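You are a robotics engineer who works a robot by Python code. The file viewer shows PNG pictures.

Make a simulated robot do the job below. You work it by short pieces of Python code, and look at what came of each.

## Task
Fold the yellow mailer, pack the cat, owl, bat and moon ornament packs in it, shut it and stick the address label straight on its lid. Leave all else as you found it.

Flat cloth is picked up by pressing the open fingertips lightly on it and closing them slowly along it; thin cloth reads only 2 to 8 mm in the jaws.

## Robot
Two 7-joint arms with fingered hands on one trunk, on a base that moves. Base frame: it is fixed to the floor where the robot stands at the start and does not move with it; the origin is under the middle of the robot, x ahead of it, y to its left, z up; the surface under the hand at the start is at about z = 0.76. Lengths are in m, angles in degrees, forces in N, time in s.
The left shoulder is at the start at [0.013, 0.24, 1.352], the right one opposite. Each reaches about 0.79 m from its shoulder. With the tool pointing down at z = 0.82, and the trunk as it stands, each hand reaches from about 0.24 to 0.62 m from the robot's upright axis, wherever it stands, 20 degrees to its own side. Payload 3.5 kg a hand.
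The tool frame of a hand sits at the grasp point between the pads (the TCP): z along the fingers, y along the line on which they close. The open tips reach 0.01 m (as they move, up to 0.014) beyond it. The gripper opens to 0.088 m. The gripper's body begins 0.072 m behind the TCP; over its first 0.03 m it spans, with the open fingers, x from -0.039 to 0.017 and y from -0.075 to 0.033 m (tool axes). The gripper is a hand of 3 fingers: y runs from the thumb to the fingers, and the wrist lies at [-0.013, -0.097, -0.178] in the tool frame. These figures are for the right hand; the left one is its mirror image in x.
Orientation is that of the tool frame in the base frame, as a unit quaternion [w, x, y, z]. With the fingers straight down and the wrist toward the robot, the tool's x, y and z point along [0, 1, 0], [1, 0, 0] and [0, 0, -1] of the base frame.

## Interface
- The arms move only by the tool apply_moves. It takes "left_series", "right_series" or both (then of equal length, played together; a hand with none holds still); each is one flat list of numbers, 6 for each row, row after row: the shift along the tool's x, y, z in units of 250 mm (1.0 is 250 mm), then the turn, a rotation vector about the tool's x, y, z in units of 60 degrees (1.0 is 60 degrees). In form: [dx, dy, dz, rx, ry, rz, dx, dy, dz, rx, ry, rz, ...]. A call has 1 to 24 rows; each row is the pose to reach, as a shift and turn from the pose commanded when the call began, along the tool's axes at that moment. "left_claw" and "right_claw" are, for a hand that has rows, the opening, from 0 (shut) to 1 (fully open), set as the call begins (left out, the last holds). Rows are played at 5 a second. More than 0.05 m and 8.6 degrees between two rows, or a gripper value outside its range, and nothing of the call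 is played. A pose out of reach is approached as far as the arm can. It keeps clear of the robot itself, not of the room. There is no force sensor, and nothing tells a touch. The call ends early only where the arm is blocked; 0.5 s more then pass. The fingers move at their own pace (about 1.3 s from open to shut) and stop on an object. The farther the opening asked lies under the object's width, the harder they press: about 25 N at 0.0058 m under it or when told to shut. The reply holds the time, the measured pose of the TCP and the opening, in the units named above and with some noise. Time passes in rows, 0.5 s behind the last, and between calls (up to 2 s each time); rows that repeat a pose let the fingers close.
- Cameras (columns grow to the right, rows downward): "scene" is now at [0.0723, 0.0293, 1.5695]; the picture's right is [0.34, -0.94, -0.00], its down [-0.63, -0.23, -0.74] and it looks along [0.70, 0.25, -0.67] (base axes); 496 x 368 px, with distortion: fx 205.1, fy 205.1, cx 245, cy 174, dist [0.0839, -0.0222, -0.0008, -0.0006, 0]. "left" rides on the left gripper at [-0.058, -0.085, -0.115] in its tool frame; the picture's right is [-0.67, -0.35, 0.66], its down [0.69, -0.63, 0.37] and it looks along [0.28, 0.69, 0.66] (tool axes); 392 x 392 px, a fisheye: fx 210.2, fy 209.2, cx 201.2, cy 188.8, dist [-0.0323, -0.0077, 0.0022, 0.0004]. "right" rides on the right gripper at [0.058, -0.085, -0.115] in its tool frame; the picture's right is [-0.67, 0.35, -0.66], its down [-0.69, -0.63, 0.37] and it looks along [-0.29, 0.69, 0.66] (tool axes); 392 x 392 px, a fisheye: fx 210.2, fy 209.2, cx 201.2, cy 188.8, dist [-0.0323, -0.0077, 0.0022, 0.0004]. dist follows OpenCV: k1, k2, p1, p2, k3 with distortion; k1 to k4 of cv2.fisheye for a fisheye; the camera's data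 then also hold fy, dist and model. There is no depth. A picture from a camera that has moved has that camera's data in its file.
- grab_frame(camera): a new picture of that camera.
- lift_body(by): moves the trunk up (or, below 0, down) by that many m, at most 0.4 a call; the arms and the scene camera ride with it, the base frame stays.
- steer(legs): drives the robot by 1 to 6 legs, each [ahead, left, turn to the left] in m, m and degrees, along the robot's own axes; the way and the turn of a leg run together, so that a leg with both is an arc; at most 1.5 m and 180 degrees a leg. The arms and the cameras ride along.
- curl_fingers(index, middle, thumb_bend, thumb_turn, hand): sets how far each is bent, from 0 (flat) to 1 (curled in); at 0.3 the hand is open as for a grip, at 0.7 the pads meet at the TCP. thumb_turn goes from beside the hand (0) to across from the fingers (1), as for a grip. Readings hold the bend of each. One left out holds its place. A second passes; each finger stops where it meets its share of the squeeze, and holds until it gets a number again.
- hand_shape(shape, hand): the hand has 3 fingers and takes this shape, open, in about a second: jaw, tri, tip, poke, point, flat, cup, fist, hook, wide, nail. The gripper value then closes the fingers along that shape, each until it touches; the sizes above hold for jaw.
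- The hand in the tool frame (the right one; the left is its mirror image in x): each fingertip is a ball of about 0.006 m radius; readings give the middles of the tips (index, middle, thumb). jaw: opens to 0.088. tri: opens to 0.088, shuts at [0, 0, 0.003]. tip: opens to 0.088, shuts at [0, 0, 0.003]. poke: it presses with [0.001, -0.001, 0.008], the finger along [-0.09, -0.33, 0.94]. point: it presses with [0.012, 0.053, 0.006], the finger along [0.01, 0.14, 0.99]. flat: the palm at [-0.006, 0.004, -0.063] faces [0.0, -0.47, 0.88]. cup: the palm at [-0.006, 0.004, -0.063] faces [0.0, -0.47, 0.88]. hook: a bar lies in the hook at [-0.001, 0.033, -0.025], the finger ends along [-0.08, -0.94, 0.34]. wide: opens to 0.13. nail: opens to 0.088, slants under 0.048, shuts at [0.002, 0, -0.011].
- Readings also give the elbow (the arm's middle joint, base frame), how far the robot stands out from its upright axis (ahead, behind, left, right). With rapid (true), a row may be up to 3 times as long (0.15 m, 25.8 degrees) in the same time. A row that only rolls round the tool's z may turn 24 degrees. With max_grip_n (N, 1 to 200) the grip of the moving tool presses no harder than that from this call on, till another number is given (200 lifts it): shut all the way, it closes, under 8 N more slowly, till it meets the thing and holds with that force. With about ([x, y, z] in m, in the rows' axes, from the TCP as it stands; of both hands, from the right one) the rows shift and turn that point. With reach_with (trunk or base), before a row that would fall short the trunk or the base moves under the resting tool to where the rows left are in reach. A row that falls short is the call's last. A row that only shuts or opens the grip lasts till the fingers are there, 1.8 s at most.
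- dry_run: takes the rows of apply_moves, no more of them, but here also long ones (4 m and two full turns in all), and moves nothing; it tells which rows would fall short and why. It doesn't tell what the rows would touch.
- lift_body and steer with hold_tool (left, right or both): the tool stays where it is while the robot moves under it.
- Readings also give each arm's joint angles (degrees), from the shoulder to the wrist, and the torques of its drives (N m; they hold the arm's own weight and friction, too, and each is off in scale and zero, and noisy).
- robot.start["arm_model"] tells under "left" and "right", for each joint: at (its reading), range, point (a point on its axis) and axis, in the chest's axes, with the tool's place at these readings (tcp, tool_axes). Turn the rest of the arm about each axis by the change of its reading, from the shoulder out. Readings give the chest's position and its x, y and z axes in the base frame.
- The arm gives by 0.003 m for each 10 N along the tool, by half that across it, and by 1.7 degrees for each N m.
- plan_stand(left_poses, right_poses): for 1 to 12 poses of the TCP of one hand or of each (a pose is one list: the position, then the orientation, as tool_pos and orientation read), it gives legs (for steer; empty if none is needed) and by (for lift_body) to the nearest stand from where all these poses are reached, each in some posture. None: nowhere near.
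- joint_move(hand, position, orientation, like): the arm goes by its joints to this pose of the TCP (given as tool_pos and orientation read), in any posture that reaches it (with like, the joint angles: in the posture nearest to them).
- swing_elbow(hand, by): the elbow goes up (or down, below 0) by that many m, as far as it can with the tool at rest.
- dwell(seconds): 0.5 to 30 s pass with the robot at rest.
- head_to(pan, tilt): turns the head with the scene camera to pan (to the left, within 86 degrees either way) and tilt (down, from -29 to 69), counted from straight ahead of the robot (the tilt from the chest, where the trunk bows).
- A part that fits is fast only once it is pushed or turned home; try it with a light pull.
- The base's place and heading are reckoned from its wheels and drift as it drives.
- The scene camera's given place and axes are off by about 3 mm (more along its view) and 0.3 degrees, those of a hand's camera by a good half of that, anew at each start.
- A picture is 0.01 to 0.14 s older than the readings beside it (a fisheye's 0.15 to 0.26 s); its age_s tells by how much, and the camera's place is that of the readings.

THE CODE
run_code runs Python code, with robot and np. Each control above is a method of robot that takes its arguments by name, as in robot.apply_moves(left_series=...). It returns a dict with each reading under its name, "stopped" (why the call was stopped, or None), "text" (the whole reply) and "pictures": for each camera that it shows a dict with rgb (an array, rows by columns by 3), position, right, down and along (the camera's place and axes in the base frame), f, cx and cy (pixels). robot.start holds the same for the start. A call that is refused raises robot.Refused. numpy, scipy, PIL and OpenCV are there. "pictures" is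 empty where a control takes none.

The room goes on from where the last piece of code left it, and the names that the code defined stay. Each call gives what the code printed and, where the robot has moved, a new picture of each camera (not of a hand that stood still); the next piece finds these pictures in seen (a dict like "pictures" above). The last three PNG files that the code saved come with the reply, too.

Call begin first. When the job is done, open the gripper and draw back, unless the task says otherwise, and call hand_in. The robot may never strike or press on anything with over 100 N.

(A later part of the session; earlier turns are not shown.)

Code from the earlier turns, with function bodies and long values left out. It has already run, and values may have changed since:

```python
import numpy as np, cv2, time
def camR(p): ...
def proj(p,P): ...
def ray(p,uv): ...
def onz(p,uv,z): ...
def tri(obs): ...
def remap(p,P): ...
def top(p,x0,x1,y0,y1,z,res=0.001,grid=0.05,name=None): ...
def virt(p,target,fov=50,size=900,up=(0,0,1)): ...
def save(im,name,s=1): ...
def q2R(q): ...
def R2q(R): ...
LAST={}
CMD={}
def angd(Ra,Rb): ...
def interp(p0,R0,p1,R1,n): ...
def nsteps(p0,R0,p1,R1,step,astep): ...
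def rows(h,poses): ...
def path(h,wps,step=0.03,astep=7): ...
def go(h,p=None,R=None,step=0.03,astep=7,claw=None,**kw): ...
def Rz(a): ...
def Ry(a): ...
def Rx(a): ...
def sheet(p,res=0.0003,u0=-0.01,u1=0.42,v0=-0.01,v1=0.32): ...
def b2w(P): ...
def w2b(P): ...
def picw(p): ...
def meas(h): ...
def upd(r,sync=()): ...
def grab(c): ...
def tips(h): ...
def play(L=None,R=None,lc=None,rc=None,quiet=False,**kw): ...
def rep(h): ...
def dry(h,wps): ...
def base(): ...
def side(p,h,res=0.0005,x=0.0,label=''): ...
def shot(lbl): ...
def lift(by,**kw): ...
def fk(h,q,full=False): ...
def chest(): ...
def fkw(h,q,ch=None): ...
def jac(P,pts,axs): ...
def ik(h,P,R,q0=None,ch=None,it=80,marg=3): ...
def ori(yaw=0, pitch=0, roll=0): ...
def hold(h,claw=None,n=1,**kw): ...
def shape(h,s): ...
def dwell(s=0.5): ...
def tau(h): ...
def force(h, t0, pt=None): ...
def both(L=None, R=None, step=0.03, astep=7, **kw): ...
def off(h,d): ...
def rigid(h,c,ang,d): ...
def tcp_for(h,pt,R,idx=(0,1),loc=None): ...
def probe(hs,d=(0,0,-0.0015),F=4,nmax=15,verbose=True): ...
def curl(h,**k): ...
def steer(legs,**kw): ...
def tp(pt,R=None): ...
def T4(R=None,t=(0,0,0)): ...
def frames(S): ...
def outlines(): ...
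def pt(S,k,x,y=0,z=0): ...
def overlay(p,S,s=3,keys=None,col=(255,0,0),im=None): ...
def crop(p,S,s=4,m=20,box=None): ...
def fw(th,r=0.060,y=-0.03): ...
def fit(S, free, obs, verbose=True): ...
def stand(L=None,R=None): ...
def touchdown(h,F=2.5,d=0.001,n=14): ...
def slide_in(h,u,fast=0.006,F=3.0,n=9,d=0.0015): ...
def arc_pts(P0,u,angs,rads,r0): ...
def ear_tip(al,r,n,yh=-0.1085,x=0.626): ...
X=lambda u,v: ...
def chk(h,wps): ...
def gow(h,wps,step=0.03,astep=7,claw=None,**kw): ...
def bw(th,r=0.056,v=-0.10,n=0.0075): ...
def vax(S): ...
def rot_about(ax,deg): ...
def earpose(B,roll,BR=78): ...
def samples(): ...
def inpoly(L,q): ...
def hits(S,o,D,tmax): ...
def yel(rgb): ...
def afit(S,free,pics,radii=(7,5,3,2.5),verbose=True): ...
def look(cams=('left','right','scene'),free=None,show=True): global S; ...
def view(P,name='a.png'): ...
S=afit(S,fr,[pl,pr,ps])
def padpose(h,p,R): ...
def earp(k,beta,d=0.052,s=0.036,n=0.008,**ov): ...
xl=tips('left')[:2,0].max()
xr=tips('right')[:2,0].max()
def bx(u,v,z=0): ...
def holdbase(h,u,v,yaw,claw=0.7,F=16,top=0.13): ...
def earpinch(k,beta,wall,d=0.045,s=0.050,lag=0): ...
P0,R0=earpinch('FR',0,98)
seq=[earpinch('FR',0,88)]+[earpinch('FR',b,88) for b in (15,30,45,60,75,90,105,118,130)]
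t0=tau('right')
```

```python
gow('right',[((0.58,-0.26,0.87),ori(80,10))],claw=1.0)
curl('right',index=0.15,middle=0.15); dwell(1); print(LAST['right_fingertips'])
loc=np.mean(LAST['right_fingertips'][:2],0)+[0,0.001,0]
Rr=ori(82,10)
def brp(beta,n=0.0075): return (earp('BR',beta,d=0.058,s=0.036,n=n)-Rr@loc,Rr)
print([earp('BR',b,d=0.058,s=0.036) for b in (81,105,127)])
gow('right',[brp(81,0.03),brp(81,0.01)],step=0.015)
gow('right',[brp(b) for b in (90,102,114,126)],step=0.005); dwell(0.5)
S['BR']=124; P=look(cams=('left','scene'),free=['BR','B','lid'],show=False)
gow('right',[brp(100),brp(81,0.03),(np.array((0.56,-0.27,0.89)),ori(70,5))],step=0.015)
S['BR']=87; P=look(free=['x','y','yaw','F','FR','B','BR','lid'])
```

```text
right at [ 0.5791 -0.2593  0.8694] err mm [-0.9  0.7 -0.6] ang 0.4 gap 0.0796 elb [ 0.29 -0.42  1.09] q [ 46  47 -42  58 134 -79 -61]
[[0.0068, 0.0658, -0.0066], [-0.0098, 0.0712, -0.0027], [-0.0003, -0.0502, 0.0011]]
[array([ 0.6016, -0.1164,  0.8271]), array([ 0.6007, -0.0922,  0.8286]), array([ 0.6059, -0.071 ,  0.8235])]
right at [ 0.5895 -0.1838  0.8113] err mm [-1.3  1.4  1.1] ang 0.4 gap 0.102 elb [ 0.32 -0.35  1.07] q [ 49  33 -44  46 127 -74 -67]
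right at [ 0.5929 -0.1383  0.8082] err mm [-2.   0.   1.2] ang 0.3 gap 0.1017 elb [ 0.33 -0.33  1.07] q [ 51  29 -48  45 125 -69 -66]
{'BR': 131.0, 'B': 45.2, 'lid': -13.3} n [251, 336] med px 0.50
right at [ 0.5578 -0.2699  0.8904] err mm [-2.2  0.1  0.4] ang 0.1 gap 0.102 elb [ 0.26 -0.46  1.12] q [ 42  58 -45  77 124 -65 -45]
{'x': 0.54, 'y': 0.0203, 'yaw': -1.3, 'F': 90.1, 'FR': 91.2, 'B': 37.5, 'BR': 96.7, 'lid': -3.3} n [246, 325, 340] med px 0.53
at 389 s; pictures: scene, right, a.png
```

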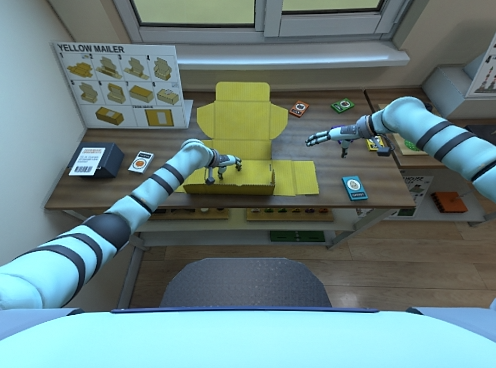

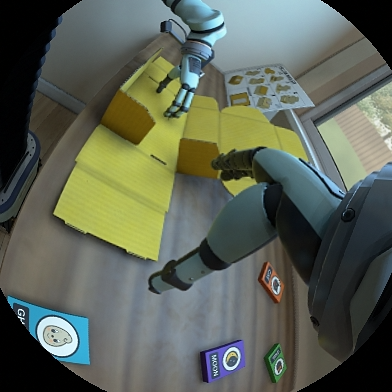

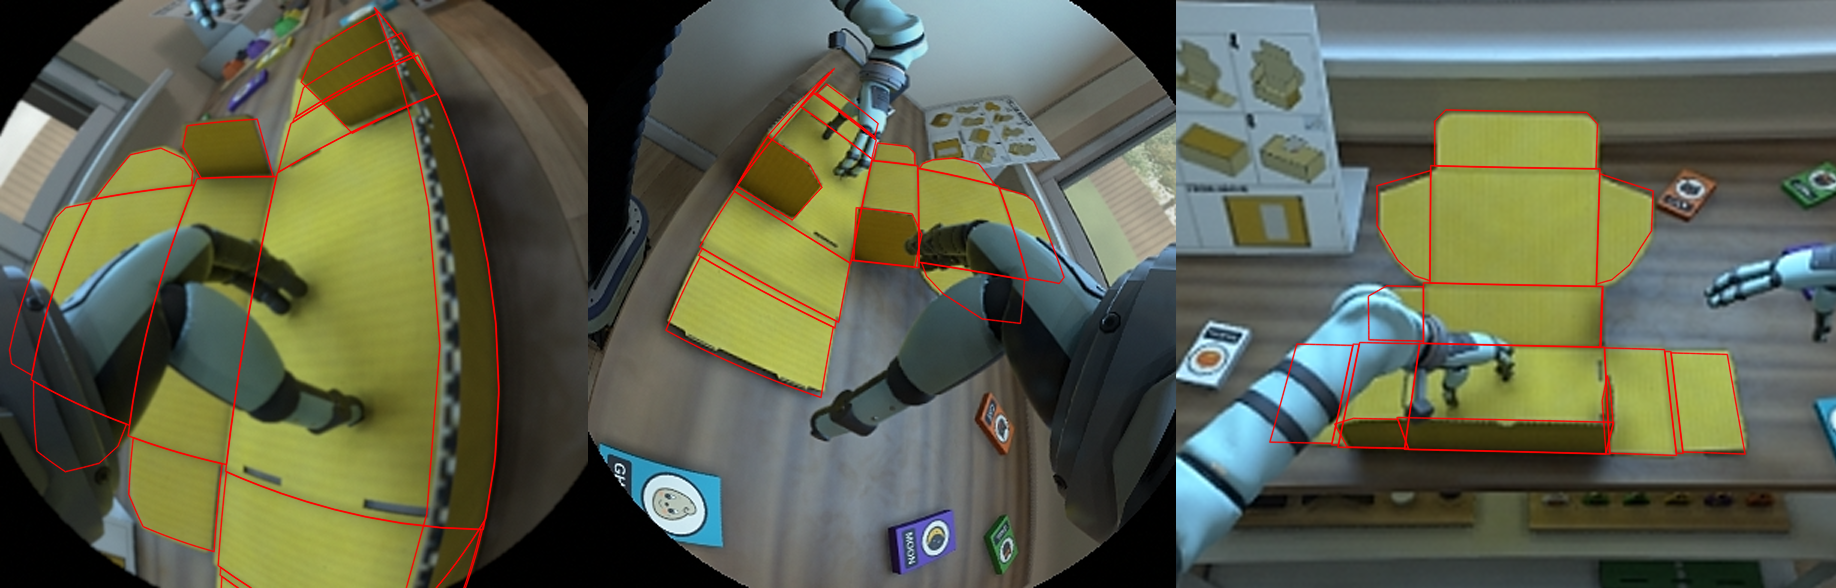

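```python
shape('right','jaw')
gow('left',[(off('left',(0,0,0.12)),None),((0.47,0.18,0.90),ori(-10,0))],step=0.025,claw=0.45)
tr=holdbase('right',0.005,-0.04,55)
P=look(free=['x','y','yaw','F','FR','B','BR','lid'],show=False)
P0,R0=earpinch('FL',0,91)
seq=[earpinch('FL',0,88)]+[earpinch('FL',b,88) for b in (15,30,45,60,75,90,105,118,129)]
chk('left',[(P0+[0,0,0.06],R0),(P0,R0)]+seq)
gow('left',[(P0+[0,0,0.06],R0),(P0,R0)],claw=0.45,step=0.02)
hold('left',0.0,max_grip_n=25); dwell(0.5); t0=tau('left')
gow('left',seq[:4],step=0.006,astep=5); print(np.round(force('left',t0),1))
S.update(F=88,FL=44); P=look(free=['x','y','yaw','F','FL'])
```

```text
left at [0.4708 0.1815 0.8987] err mm [ 0.8  1.5 -1.3] ang 0.4 gap 0.0392 elb [0.16 0.37 0.97] q [  14   28  -21  122   48 -101   58]
hold [0.7693 0.7687 0.7694] [  3.6   2.7 -16.3]
{'x': 0.5385, 'y': 0.0193, 'yaw': -1.3, 'F': 90.1, 'FR': 93.4, 'B': 36.4, 'BR': 98.5, 'lid': -1.6} n [304, 246, 332] med px 0.56
left at [0.4655 0.1845 0.8116] err mm [0.4 1.  0.1] ang 0.4 gap 0.0392 elb [0.13 0.36 0.96] q [  9  26 -27 111  29 -84  60]
left at [0.4952 0.171  0.8115] err mm [ 1.3  1.3 -1.1] ang 0.5 gap 0.0 elb [0.2  0.42 1.02] q [ 24  42 -38  98  66 -60   8]
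[-0.   0.9  8. ]
{'x': 0.5398, 'y': 0.019, 'yaw': -1.3, 'F': 88.6, 'FL': 39.9} n [286, 250, 310] med px 0.92
at 409 s; pictures: scene, right, left, a.png
```

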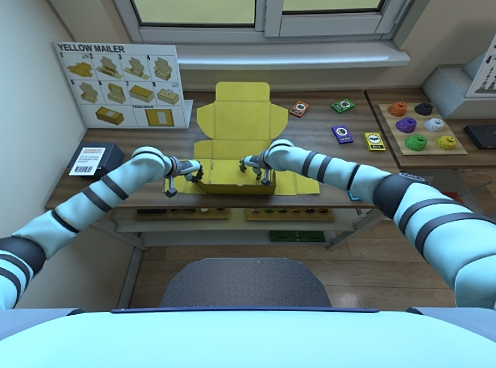

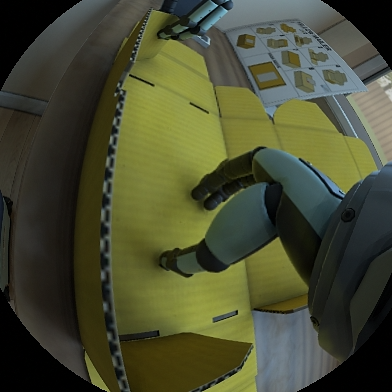

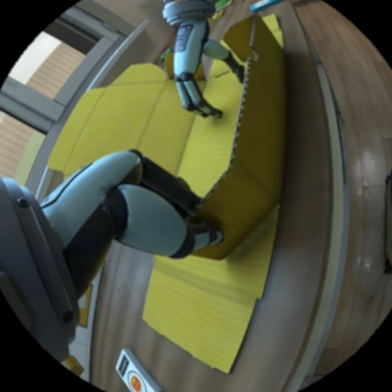

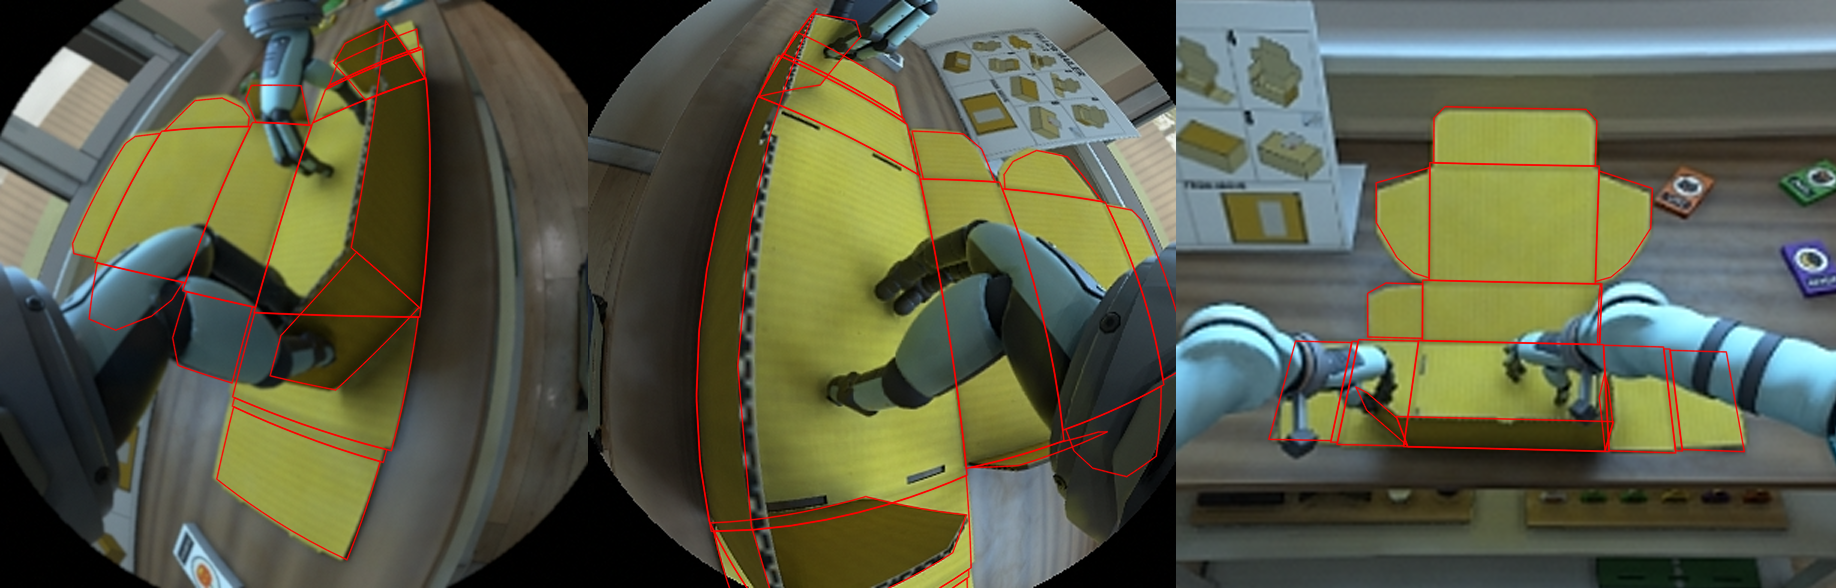

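```python
gow('left',seq[4:],step=0.006,astep=5); dwell(0.5)
S.update(FL=126); P=look(free=['x','y','yaw','F','FL'],show=False)
gow('left',[earpinch('FL',b,90) for b in (115,102,90)],step=0.006,astep=5)
hold('left',0.4,max_grip_n=200); go('left',off('left',(0,0,0.06))); gow('left',[(off('left',(0,0.10,0)),None)])
S.update(FL=88,F=91); P=look(free=['x','y','yaw','F','FL','FR','B','BR','lid'])
```

```text
left at [0.4981 0.1093 0.815 ] err mm [ 2.4 -0.2  2.3] ang 0.3 gap 0.0 elb [0.32 0.31 1.06] q [  51   26  -50   58  122 -103  -69]
{'x': 0.5389, 'y': 0.0171, 'yaw': -0.5, 'F': 86.7, 'FL': 121.0} n [93, 238, 308] med px 0.51
left at [0.5072 0.1365 0.8124] err mm [0.2 1.7 0.9] ang 0.2 gap 0.0 elb [0.28 0.38 1.04] q [ 40  36 -44  77 106 -76 -44]
left at [0.506  0.1339 0.8721] err mm [-0.9 -1.   0.6] ang 0.2 gap 0.0338 elb [0.29 0.4  1.07] q [ 43  42 -44  86 109 -79 -34]
left at [0.5063 0.2359 0.8715] err mm [-0.6  1.   0. ] ang 0.1 gap 0.0338 elb [0.25 0.44 1.09] q [ 38  51 -39  82 120 -84 -46]
{'x': 0.54, 'y': 0.0186, 'yaw': -0.5, 'F': 89.9, 'FL': 84.8, 'FR': 91.0, 'B': 36.1, 'BR': 94.8, 'lid': -1.9} n [214, 257, 331] med px 0.56
at 420 s; pictures: scene, right, left, a.png
```

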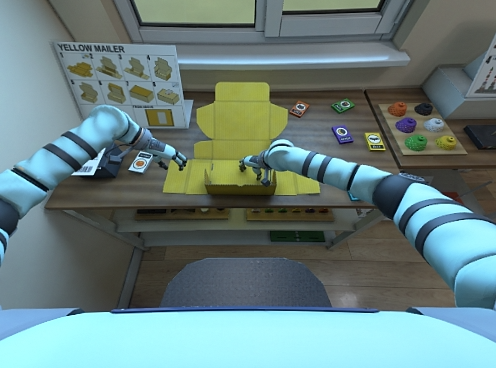

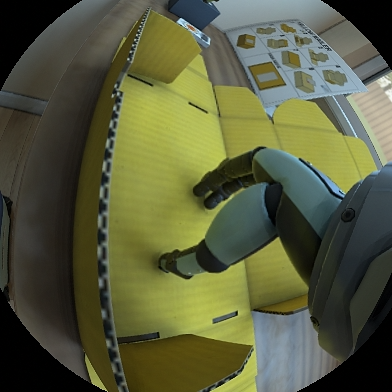

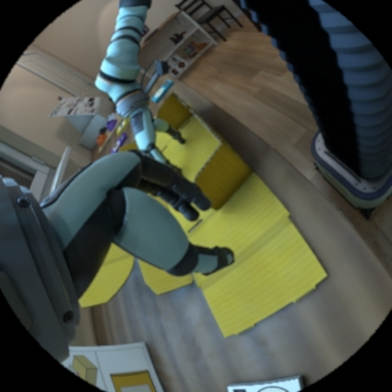

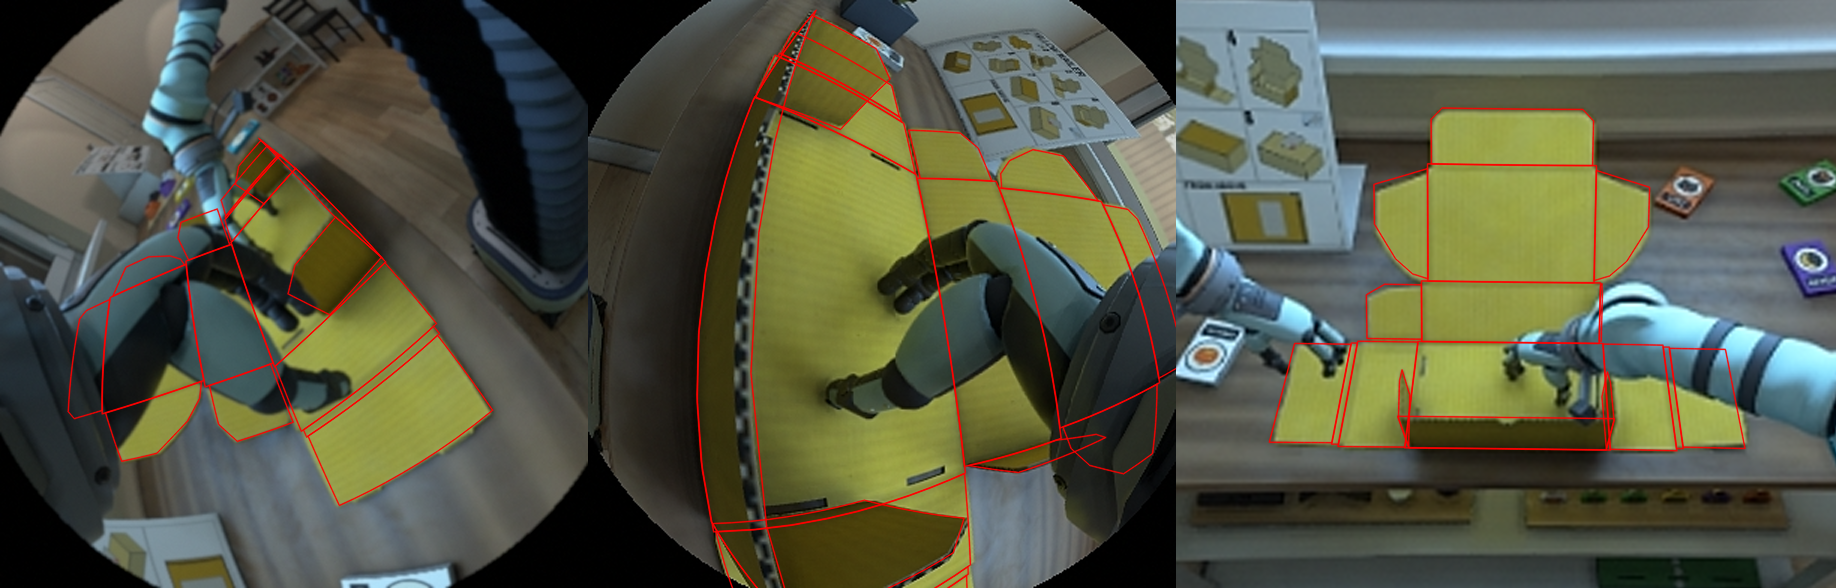

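```python
gow('right',[(off('right',(0,0,0.02)),None),(bx(0.0,0.0,0.026),ori(15,0))],step=0.015,claw=0.7); dwell(0.5)
xt=tips('right')[2,0]; print(tips('right'))
gow('right',[(off('right',(0.397-xt,0,0)),None)],step=0.006)
go('right',off('right',(0.02,0,0.0)),quiet=True)
S.update(x=0.466); P=look(free=['x','y','yaw','F','FL','FR','B','BR','lid'])
```

```text
right at [0.5382 0.0208 0.7849] err mm [-1.8  2.2 -1.1] ang 0.1 gap 0.063 elb [ 0.28 -0.25  1.  ] q [ 40  11 -54  76  29 -72  71]
[[0.5722 0.0353 0.7811]
 [0.576  0.022  0.7816]
 [0.5026 0.0117 0.782 ]]
right at [0.4304 0.019  0.785 ] err mm [-4.   0.4 -1. ] ang 0.0 gap 0.0608 elb [ 0.22 -0.28  0.96] q [ 27  14 -59  98  23 -87  80]
{'x': 0.4617, 'y': 0.0165, 'yaw': -2.6, 'F': 90.9, 'FL': 84.1, 'FR': 94.6, 'B': 37.1, 'BR': 95.9, 'lid': -1.7} n [261, 280, 344] med px 0.57
at 428 s; pictures: scene, right, a.png
```

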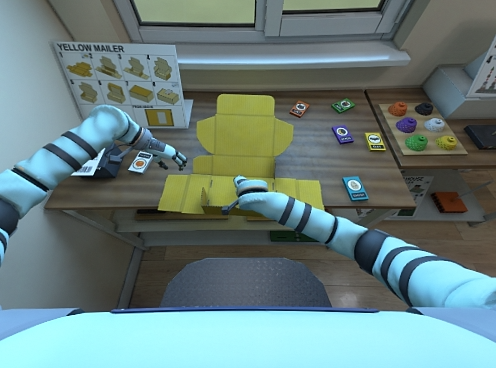

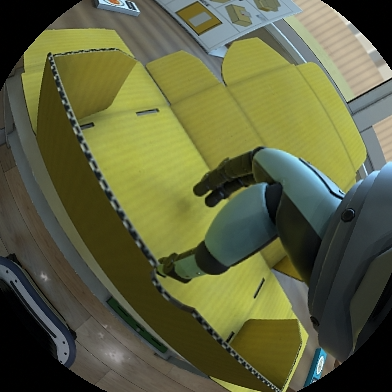

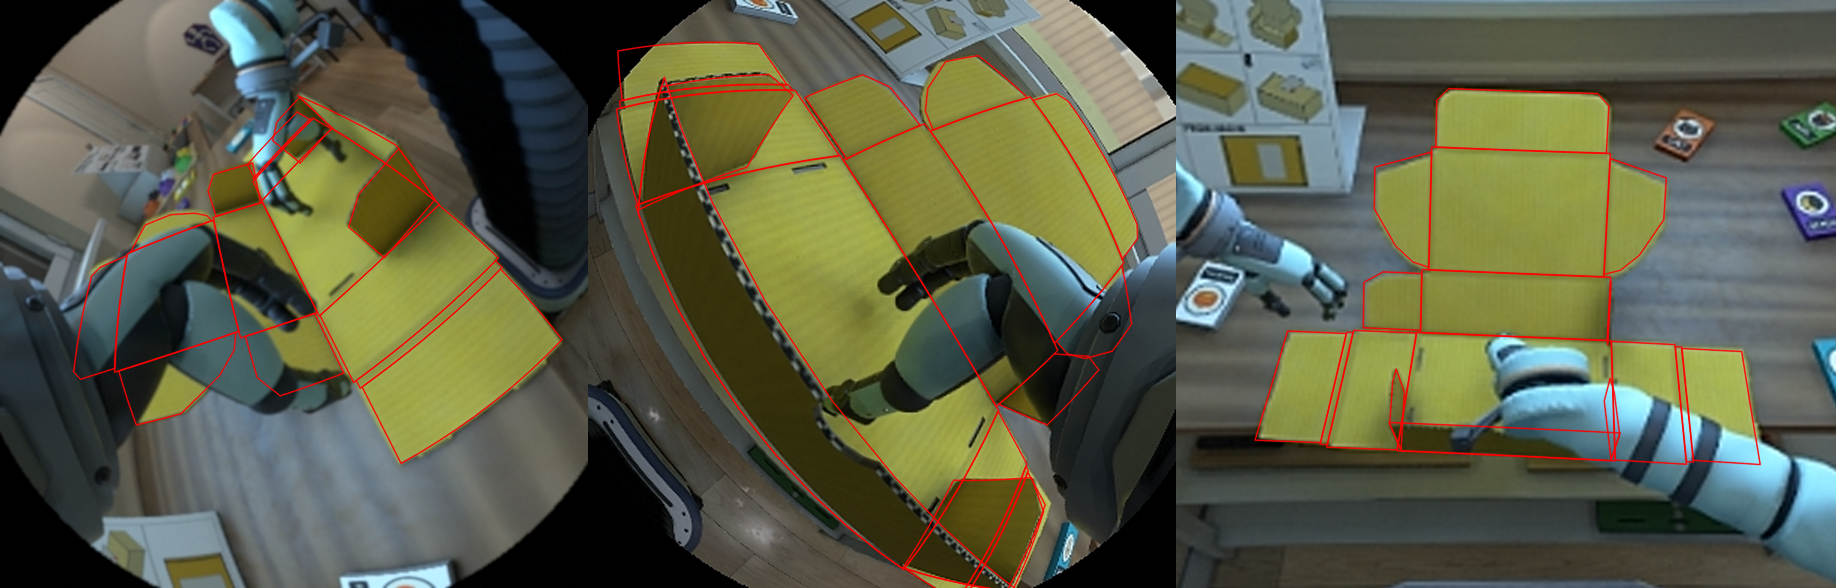

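```python
gow('right',[(bx(0.02,-0.02,0.035),ori(58,0))],step=0.015)
go('left',off('left',(0,0.03,0.02)),quiet=True); shape('left','flat'); dwell(1.5); print(LAST['left_fingertips'])
MIDL=np.array([0.009,0.0892,-0.0163]); MIDR=np.array([-0.0093,0.089,-0.016])
def flatp(h,p,R): return (np.asarray(p,float)-R@(MIDL if h=='left' else MIDR),R)
def blseq():
    return [flatp('left',earp('BL',0,d=0.10,s=0.05,n=0.012)+[0,0,0.05],ori(-72,5)),flatp('left',earp('BL',0,d=0.09,s=0.05,n=0.012),ori(-72,8)),flatp('left',earp('BL',0,d=0.06,s=0.05,n=0.012),ori(-72,8))]+[flatp('left',earp('BL',b,d=0.058,s=0.045,n=0.0075,B=S['B']+5*np.cos(np.radians(b))),ori(-72,8)) for b in (10,25,40,55,70,85,100,112,122)]
sq=blseq(); print([np.round(p+R@MIDL,3) for p,R in sq]); print(dry('left',sq))
```

```text
right at [ 0.4793 -0.0056  0.7955] err mm [-1.4 -1.2  0.5] ang 0.5 gap 0.0608 elb [ 0.31 -0.34  1.05] q [ 47  31 -70  90  57 -49  26]
[[-0.0098, 0.0813, -0.021], [0.0088, 0.0888, -0.0162], [-0.0341, 0.0467, -0.0382]]
[array([0.597, 0.228, 0.832]), array([0.596, 0.218, 0.782]), array([0.595, 0.188, 0.782]), array([0.579, 0.187, 0.794]), array([0.569, 0.185, 0.805]), array([0.561, 0.179, 0.815]), array([0.553, 0.169, 0.824]), array([0.549, 0.157, 0.83 ]), array([0.546, 0.143, 0.834]), array([0.547, 0.128, 0.835]), array([0.548, 0.115, 0.834]), array([0.551, 0.106, 0.831])]
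every row is in reach
at 434 s; pictures: scene, right, left
```

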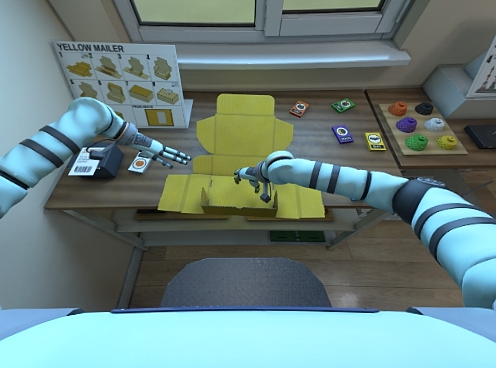

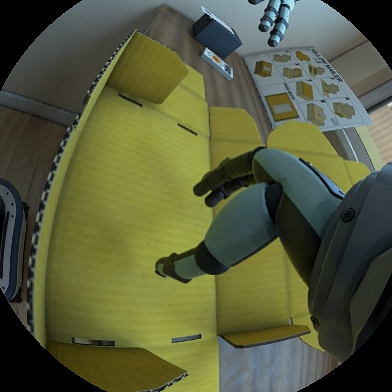

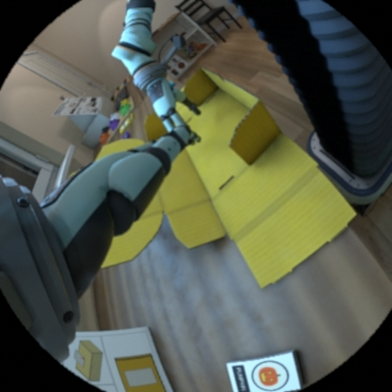

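```python
curl('left',index=0.95); dwell(2); print(LAST['left_fingertips'],LAST['left_bend'])
go('right',bx(0.02,-0.02,0.018),quiet=True,step=0.01); tr=probe(['right'],F=15,verbose=False); print(tips('right')[:,2])
gow('left',sq[:3],step=0.012); print(tips('left'))
gow('left',sq[3:7],step=0.006)
S.update(BL=55); P=look(cams=('right','scene'),free=['BL','B','lid'],show=False)
gow('left',sq[7:],step=0.006)
S.update(BL=122); P=look(free=['BL','B','lid'])
```

```text
[[-0.0024, -0.0144, -0.0179], [0.0088, 0.0888, -0.0162], [-0.0344, 0.0477, -0.0391]] [0.84, 0.01, 0.33, 0.09]
[0.7693 0.7703 0.7693]
left at [0.5602 0.2674 0.7537] err mm [0.6 0.2 0.2] ang 0.3 gap 0.0501 elb [0.27 0.37 1.04] q [ 38  34 -30  43 118 -73 -71]
[[0.5519 0.2813 0.792 ]
 [0.595  0.1888 0.7825]
 [0.5403 0.2172 0.7992]]
left at [0.5189 0.2501 0.7954] err mm [0.6 1.6 0.4] ang 0.2 gap 0.0501 elb [0.22 0.43 1.04] q [ 29  45 -34  72 115 -66 -56]
{'BL': 51.7, 'B': 45.2, 'lid': -4.5} n [222, 316] med px 0.99
left at [0.5157 0.1862 0.8023] err mm [-0.   1.5  0.1] ang 0.4 gap 0.0501 elb [0.23 0.41 1.04] q [ 30  42 -38  79 106 -60 -46]
{'BL': 120.8, 'B': 43.0, 'lid': -4.0} n [277, 227, 325] med px 1.00
at 454 s; pictures: scene, right, left, a.png
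```

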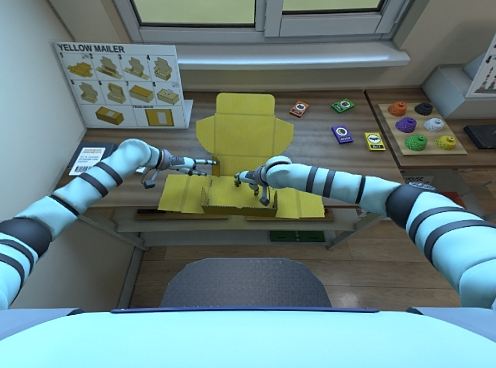

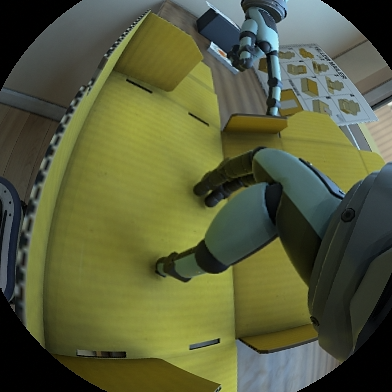

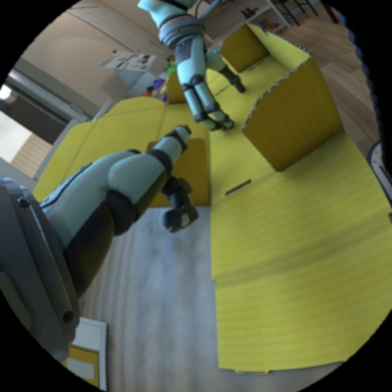

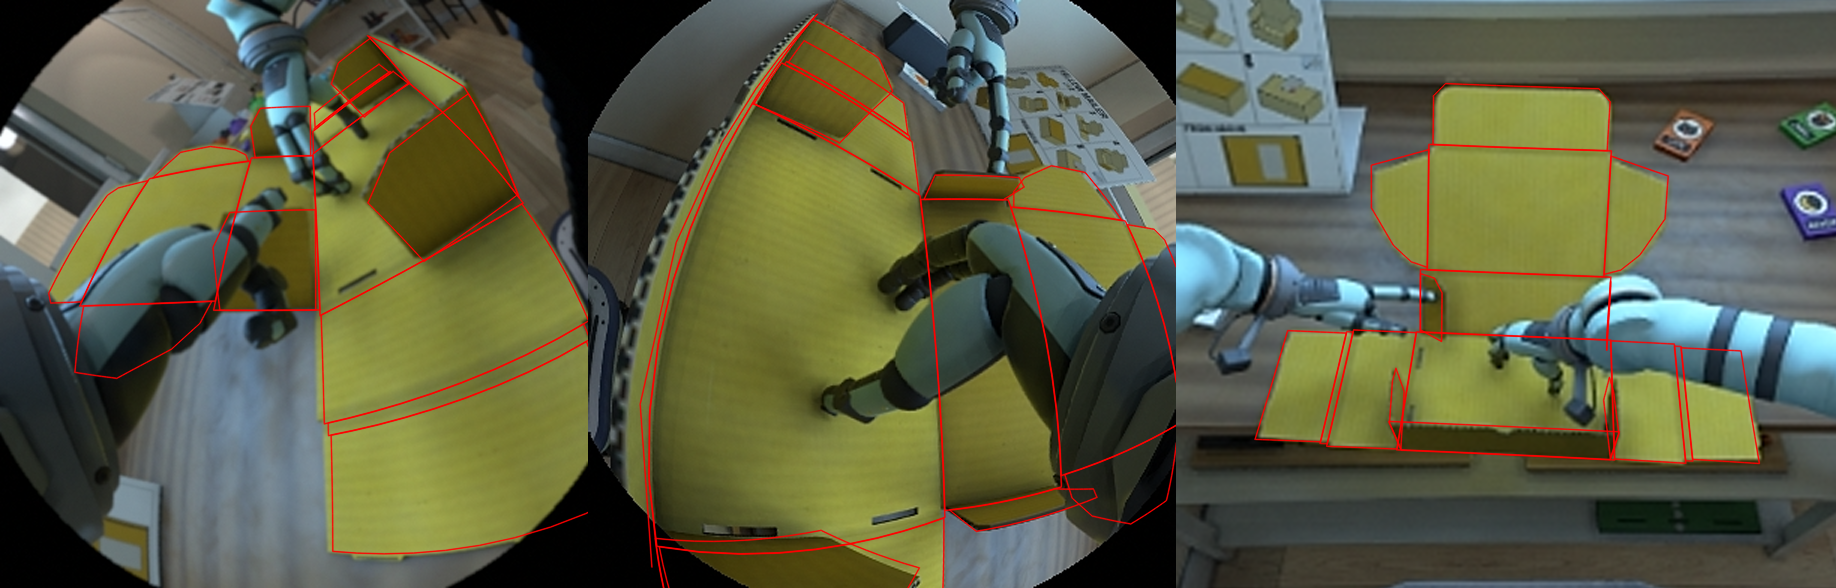

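```python
gow('left',[sq[-4],flatp('left',(0.53,0.22,0.86),ori(-65,8))],step=0.015)
S.update(BL=85,B=37); P=look(free=['x','y','yaw','F','FL','BL','B','lid'],show=False)
Rl=ori(-45,15)
def sidep(k,th,r=0.06,u=-0.063,n=0.0075):
    sg={'L':-1,'R':1}[k]; return pt(dict(S,**{k:th}),k,r,sg*u,-n)
print(sidep('L',0))
a=sidep('L',0,n=0.015)
wp=[flatp('left',a+[-0.035,0.015,0.09],Rl),flatp('left',a+[-0.035,0.015,0],Rl),flatp('left',a,Rl)]
wp2=[flatp('left',sidep('L',th,u=-0.063+0.0003*max(0,th-15)),Rl) for th in (0,12,25,40,55,70,84)]
chk('left',wp+wp2)
gow('left',wp,step=0.02); print(tips('left')); t0=tau('left')
gow('left',wp2[:4],step=0.006); print(np.round(force('left',t0,tips('left')[1]),1))
S.update(L=40); P=look(free=['x','y','yaw','F','FL','L','Li'])
```

```text
left at [0.4849 0.2953 0.8318] err mm [-0.6  1.1  0.4] ang 0.3 gap 0.0501 elb [0.18 0.47 1.06] q [ 19  56 -29  87 115 -61 -48]
{'x': 0.4629, 'y': 0.0158, 'yaw': -2.5, 'F': 89.7, 'FL': 83.1, 'BL': 79.3, 'B': 41.6, 'lid': -3.6} n [345, 236, 317] med px 0.94
[0.4079 0.2009 0.754 ]
left at [0.3427 0.2527 0.7069] err mm [-0.9  0.3 -0.8] ang 0.3 gap 0.0501 elb [0.03 0.45 1.01] q [-11  46 -30  96  95 -22 -61]
[[0.326  0.2644 0.7431]
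 [0.4064 0.2014 0.7452]
 [0.3436 0.2028 0.7568]]
left at [0.3519 0.2434 0.7545] err mm [ 1.2  0.4 -1. ] ang 0.3 gap 0.0501 elb [0.03 0.46 1.03] q [-12  50 -28 107  78 -25 -37]
[ 2.3 -2.3  0.3]
{'x': 0.462, 'y': 0.0147, 'yaw': -2.8, 'F': 90.3, 'FL': 82.9, 'L': 39.1, 'Li': -3.9} n [200, 220, 327] med px 0.82
at 462 s; pictures: scene, left, a.png
```

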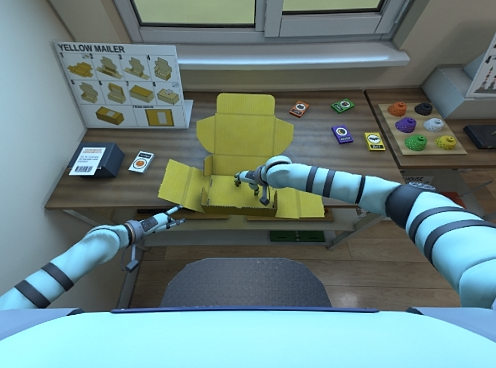

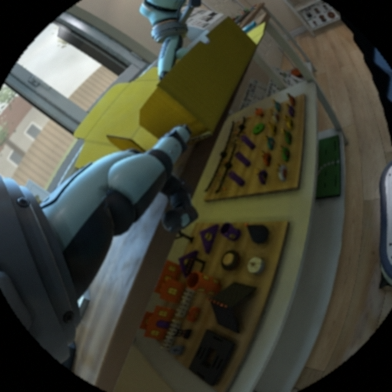

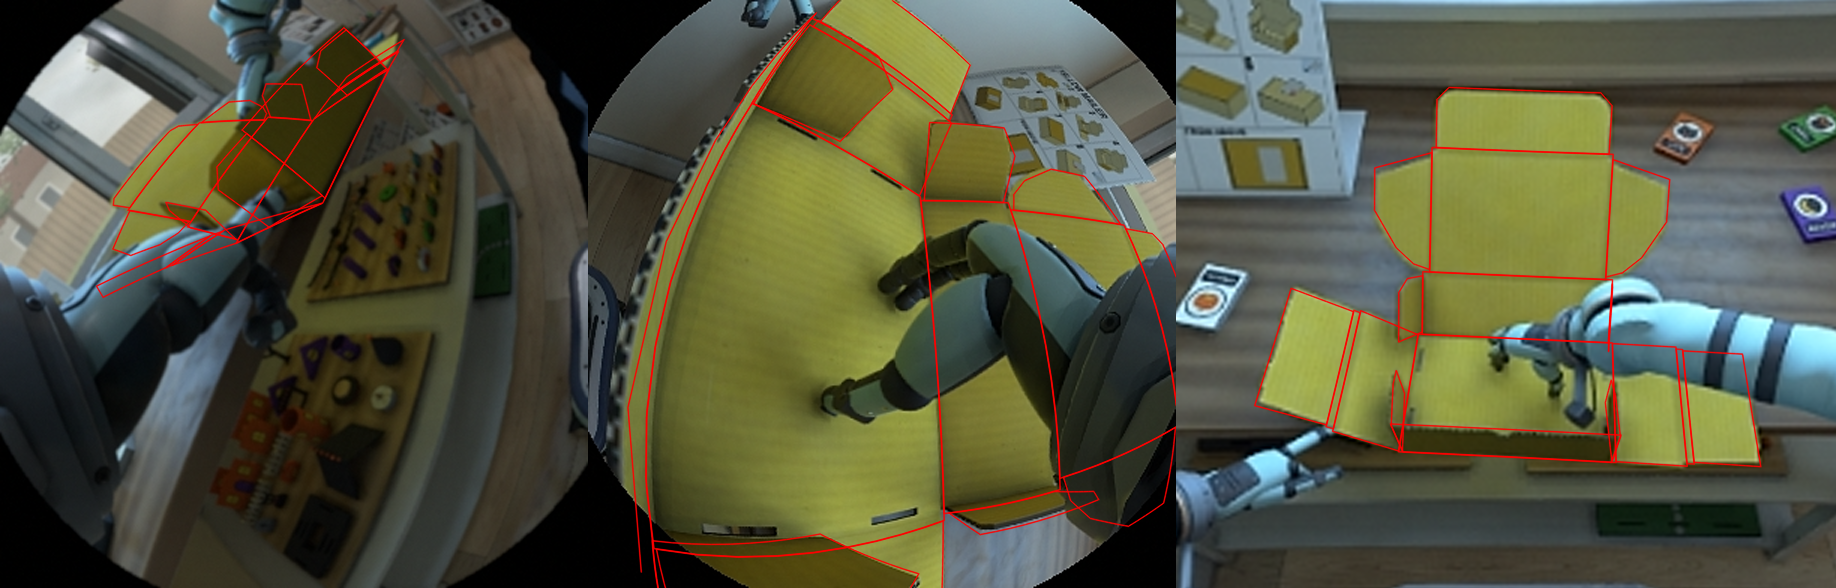

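```python
gow('left',wp2[4:]+[flatp('left',sidep('L',87,u=-0.04),Rl)],step=0.006); print(np.round(force('left',t0,tips('left')[1]),1))
S.update(L=86,Li=0,BL=86); P=look(cams=('right','scene'),free=['x','y','yaw','F','FL','L','Li','BL'],show=False); a=overlay(P['right'],S,2)
gow('left',[wp2[-2],wp2[-3],wp2[3],flatp('left',sidep('L',35,n=0.02)+[-0.05,0.04,0.0],Rl),flatp('left',(0.36,0.27,0.92),ori(-45,5))],step=0.015)
S.update(L=45,Li=-3,BL=80); P=look(free=['x','y','yaw','F','FL','L','Li','BL','B','lid']); save(a,'b.png')
```

```text
left at [0.3652 0.203  0.7822] err mm [1.  1.8 0. ] ang 0.3 gap 0.0501 elb [0.03 0.44 1.  ] q [-11  43 -24 114  63 -36 -20]
[ 4.3 -5.9 -1.5]
{'x': 0.4615, 'y': 0.0146, 'yaw': -2.3, 'F': 91.4, 'FL': 86.9, 'L': 92.3, 'Li': -15.5, 'BL': 84.1} n [220, 325] med px 0.94
left at [0.2924 0.3258 0.8969] err mm [0.6 0.3 0.9] ang 0.4 gap 0.0499 elb [0.02 0.54 1.23] q [-38  88  -4 132  80 -19 -15]
{'x': 0.4629, 'y': 0.0127, 'yaw': -2.2, 'F': 91.2, 'FL': 80.8, 'L': 45.1, 'Li': 4.4, 'BL': 76.1, 'B': 40.8, 'lid': -3.3} n [300, 216, 322] med px 0.58
at 470 s; pictures: scene, left, a.png, b.png
```

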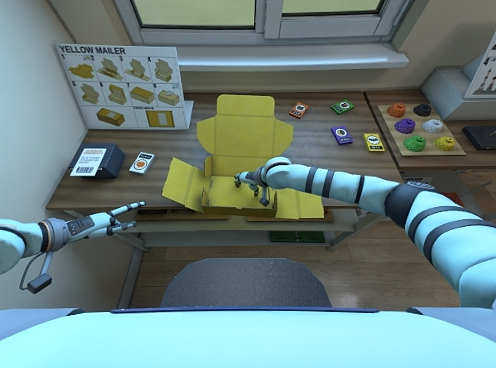

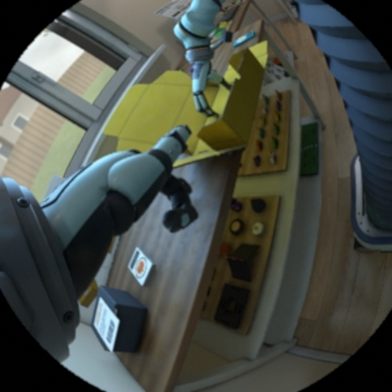

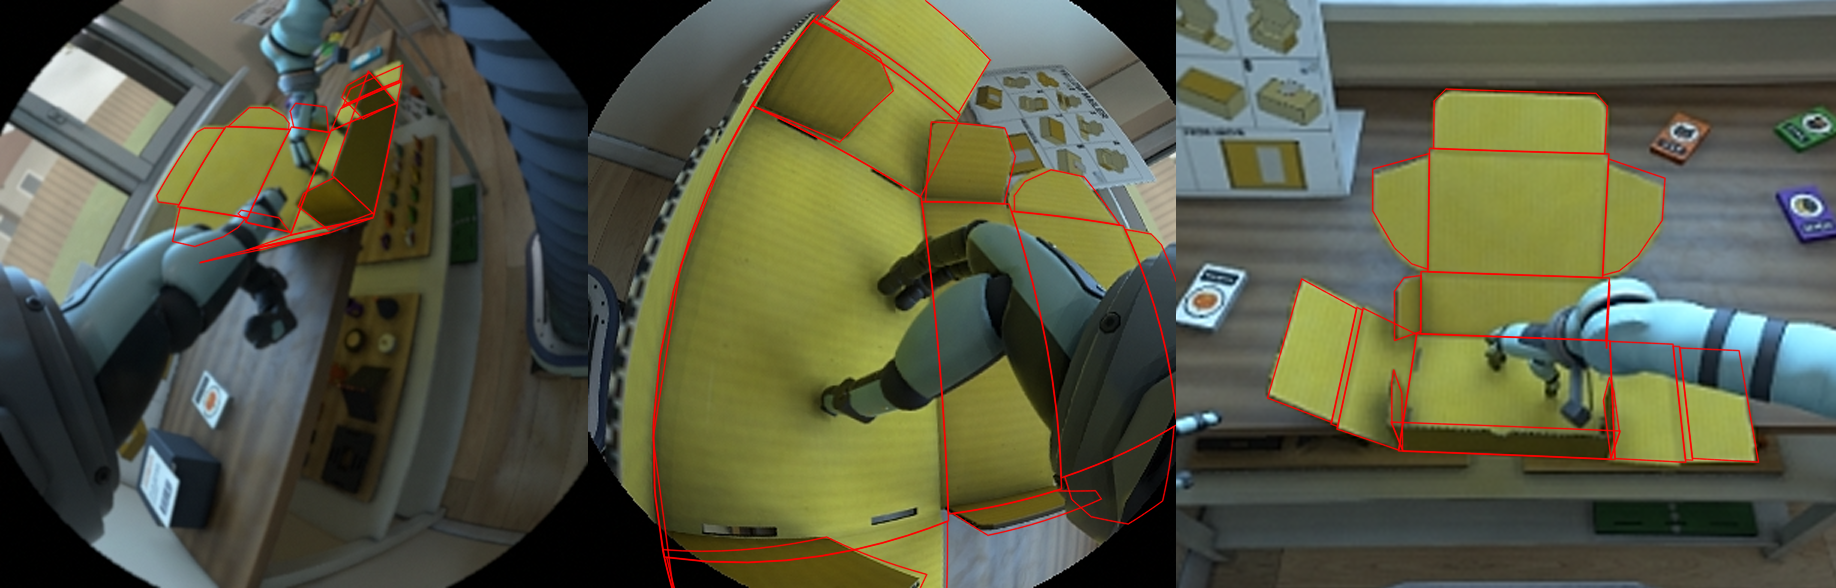

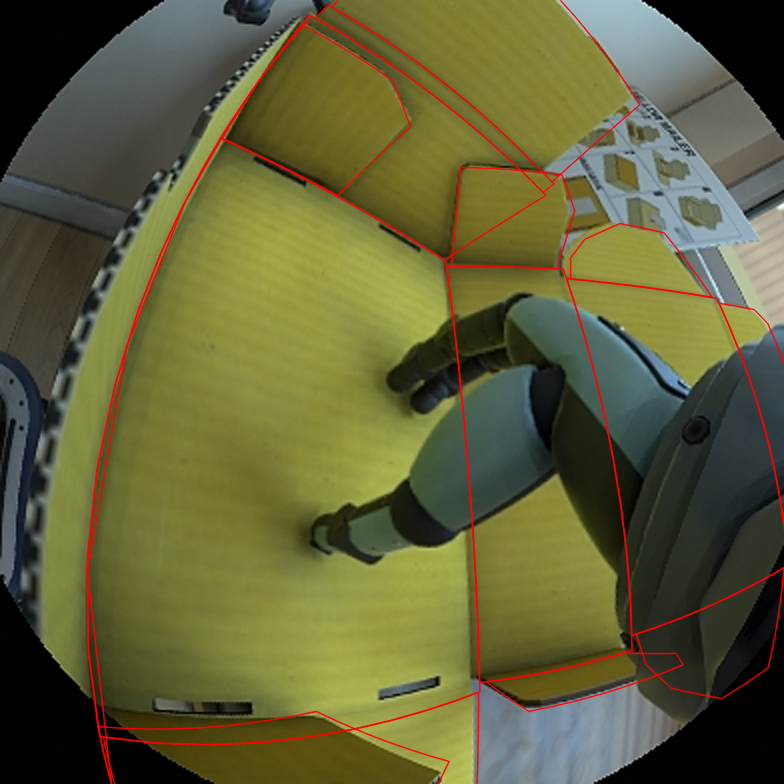

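```python
shape('left','jaw')
gow('right',[(off('right',(0,0,0.11)),None),((0.50,-0.13,0.90),ori(75,0))],step=0.025,claw=0.45)
gow('left',[((0.42,0.16,0.93),ori(-45,0))],claw=0.7)
tl=holdbase('left',0.012,0.03,-50,top=0.16)
P=look(free=['x','y','yaw','F','FL','FR','L','Li','BL','BR','B','lid'])
def brpinch(B,beta,gam=60,d=0.049,s=0.046):
    M=frames(dict(S,B=B,BR=beta))['BR']; g=np.radians(gam)
    z=-(np.cos(g)*M[:3,0]+np.sin(g)*M[:3,1]); y=M[:3,2]; R=np.c_[np.cross(y,z),y,z]
    return ((M@np.array([d,s,0,1]))[:3],R)
P0,R0=brpinch(S['B'],S['BR']); print(P0,R0[:,2])
seq=[brpinch(b,96) for b in (50,60,70,80,88)]+[brpinch(90,b) for b in (104,112,120)]
print(dry('right',[(P0-0.05*R0[:,2],R0),(P0,R0)]+seq))
```

```text
right at [ 0.4982 -0.1303  0.9006] err mm [-1.8 -0.3  0.6] ang 0.3 gap 0.0383 elb [ 0.3  -0.44  1.14] q [ 54  56 -65  99 102 -52 -16]
left at [0.4189 0.1601 0.9297] err mm [-1.1  0.1 -0.3] ang 0.4 gap 0.0607 elb [0.19 0.47 1.07] q [ 24  56 -35 130  70 -77  38]
hold [0.7698 0.77   0.7693] [  0.7  -0.5 -17.6]
{'x': 0.4608, 'y': 0.0166, 'yaw': -3.0, 'F': 89.6, 'FL': 88.5, 'FR': 90.9, 'L': 49.3, 'Li': -3.9, 'BL': 76.6, 'BR': 97.3, 'B': 39.5, 'lid': -1.3} n [230, 301, 333] med px 0.52
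[ 0.5374 -0.0988  0.8283] [-0.3556 -0.045  -0.9335]
every row is in reach
at 484 s; pictures: scene, right, left, a.png
```

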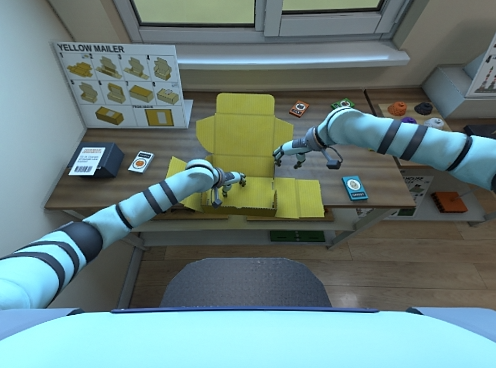

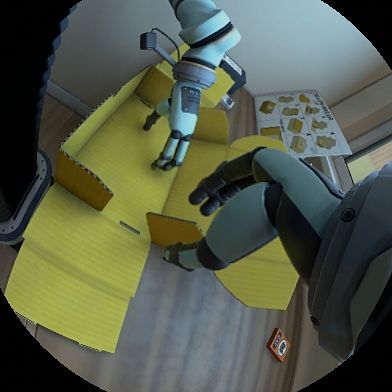

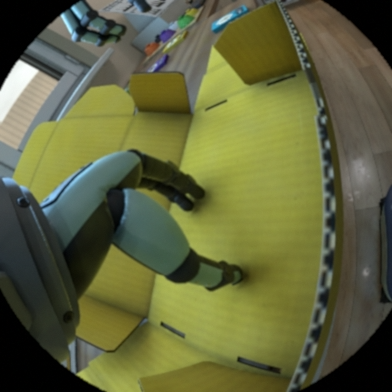

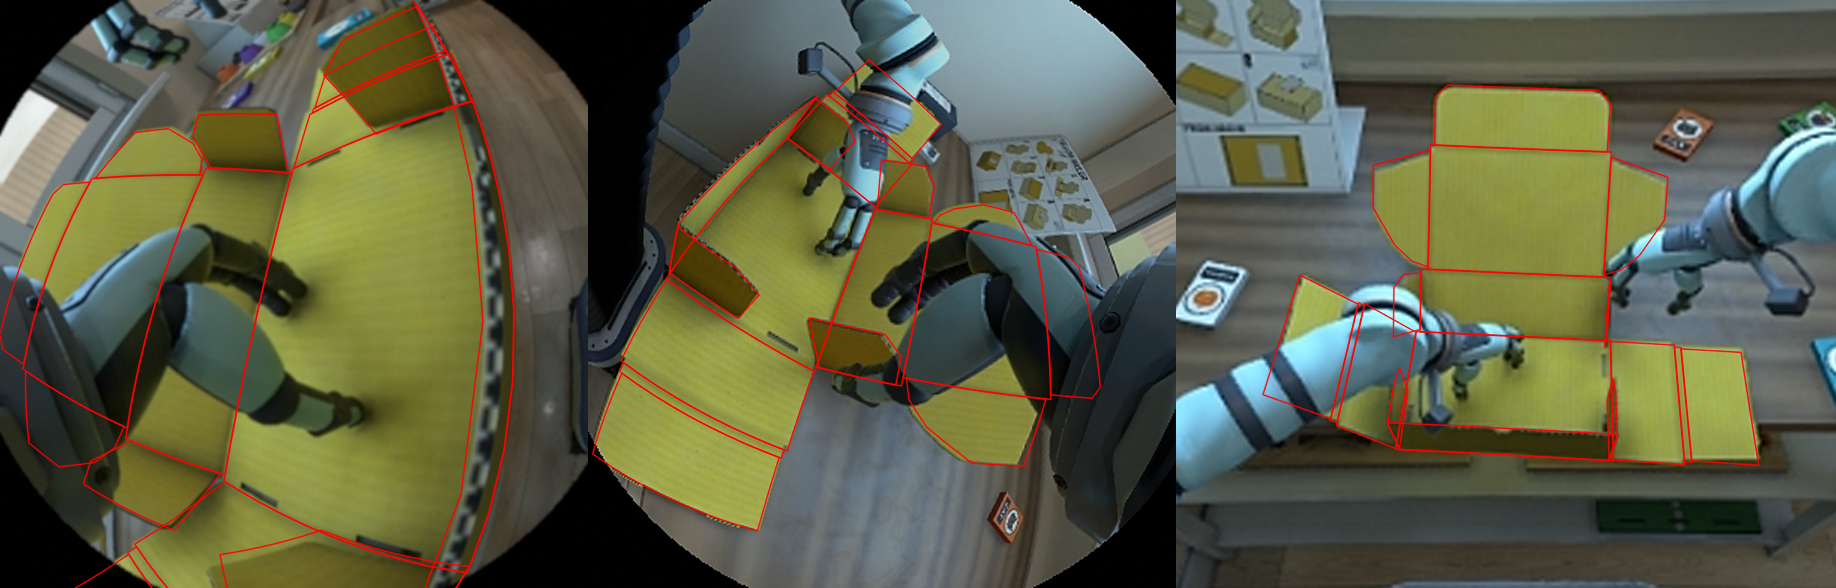

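```python
gow('right',[(P0-0.05*R0[:,2],R0),(P0,R0)],step=0.015)
hold('right',0.0,max_grip_n=25); dwell(0.5); print(LAST['right_bend']); t0=tau('right')
for q in seq[:5]:
    gow('right',[q],step=0.005,astep=3,quiet=True); print(np.round((meas('right')[0]-CMD['right'][0])*1000,1),np.round(force('right',t0),1))
S.update(B=85,lid=0,BL=82); P=look(free=['x','y','yaw','F','FL','FR','L','Li','BL','BR','B','lid'])
```

```text
right at [ 0.5358 -0.0993  0.8277] err mm [-1.6 -0.4 -0.6] ang 0.1 gap 0.0383 elb [ 0.35 -0.31  1.1 ] q [ 61  28 -66  49 132 -81 -33]
[0.7, 0.7, 0.7, 1.0]
[-1.1 -0.8  0.3] [-2.   1.1  4.1]
[-1.   0.7 -0.4] [-2.9  1.2  2.9]
[-0.8 -0.1  0.3] [-3.9  0.8  4.2]
[-0.4 -0.3  0.8] [-6.4 -0.2  4.6]
[ 0.3 -0.1  0.9] [-5.7 -1.2  1.9]
{'x': 0.4598, 'y': 0.0173, 'yaw': -3.4, 'F': 89.6, 'FL': 89.5, 'FR': 89.1, 'L': 46.2, 'Li': -1.8, 'BL': 76.4, 'BR': 96.6, 'B': 86.3, 'lid': -2.7} n [162, 266, 291] med px 0.55
at 495 s; pictures: scene, right, left, a.png
```

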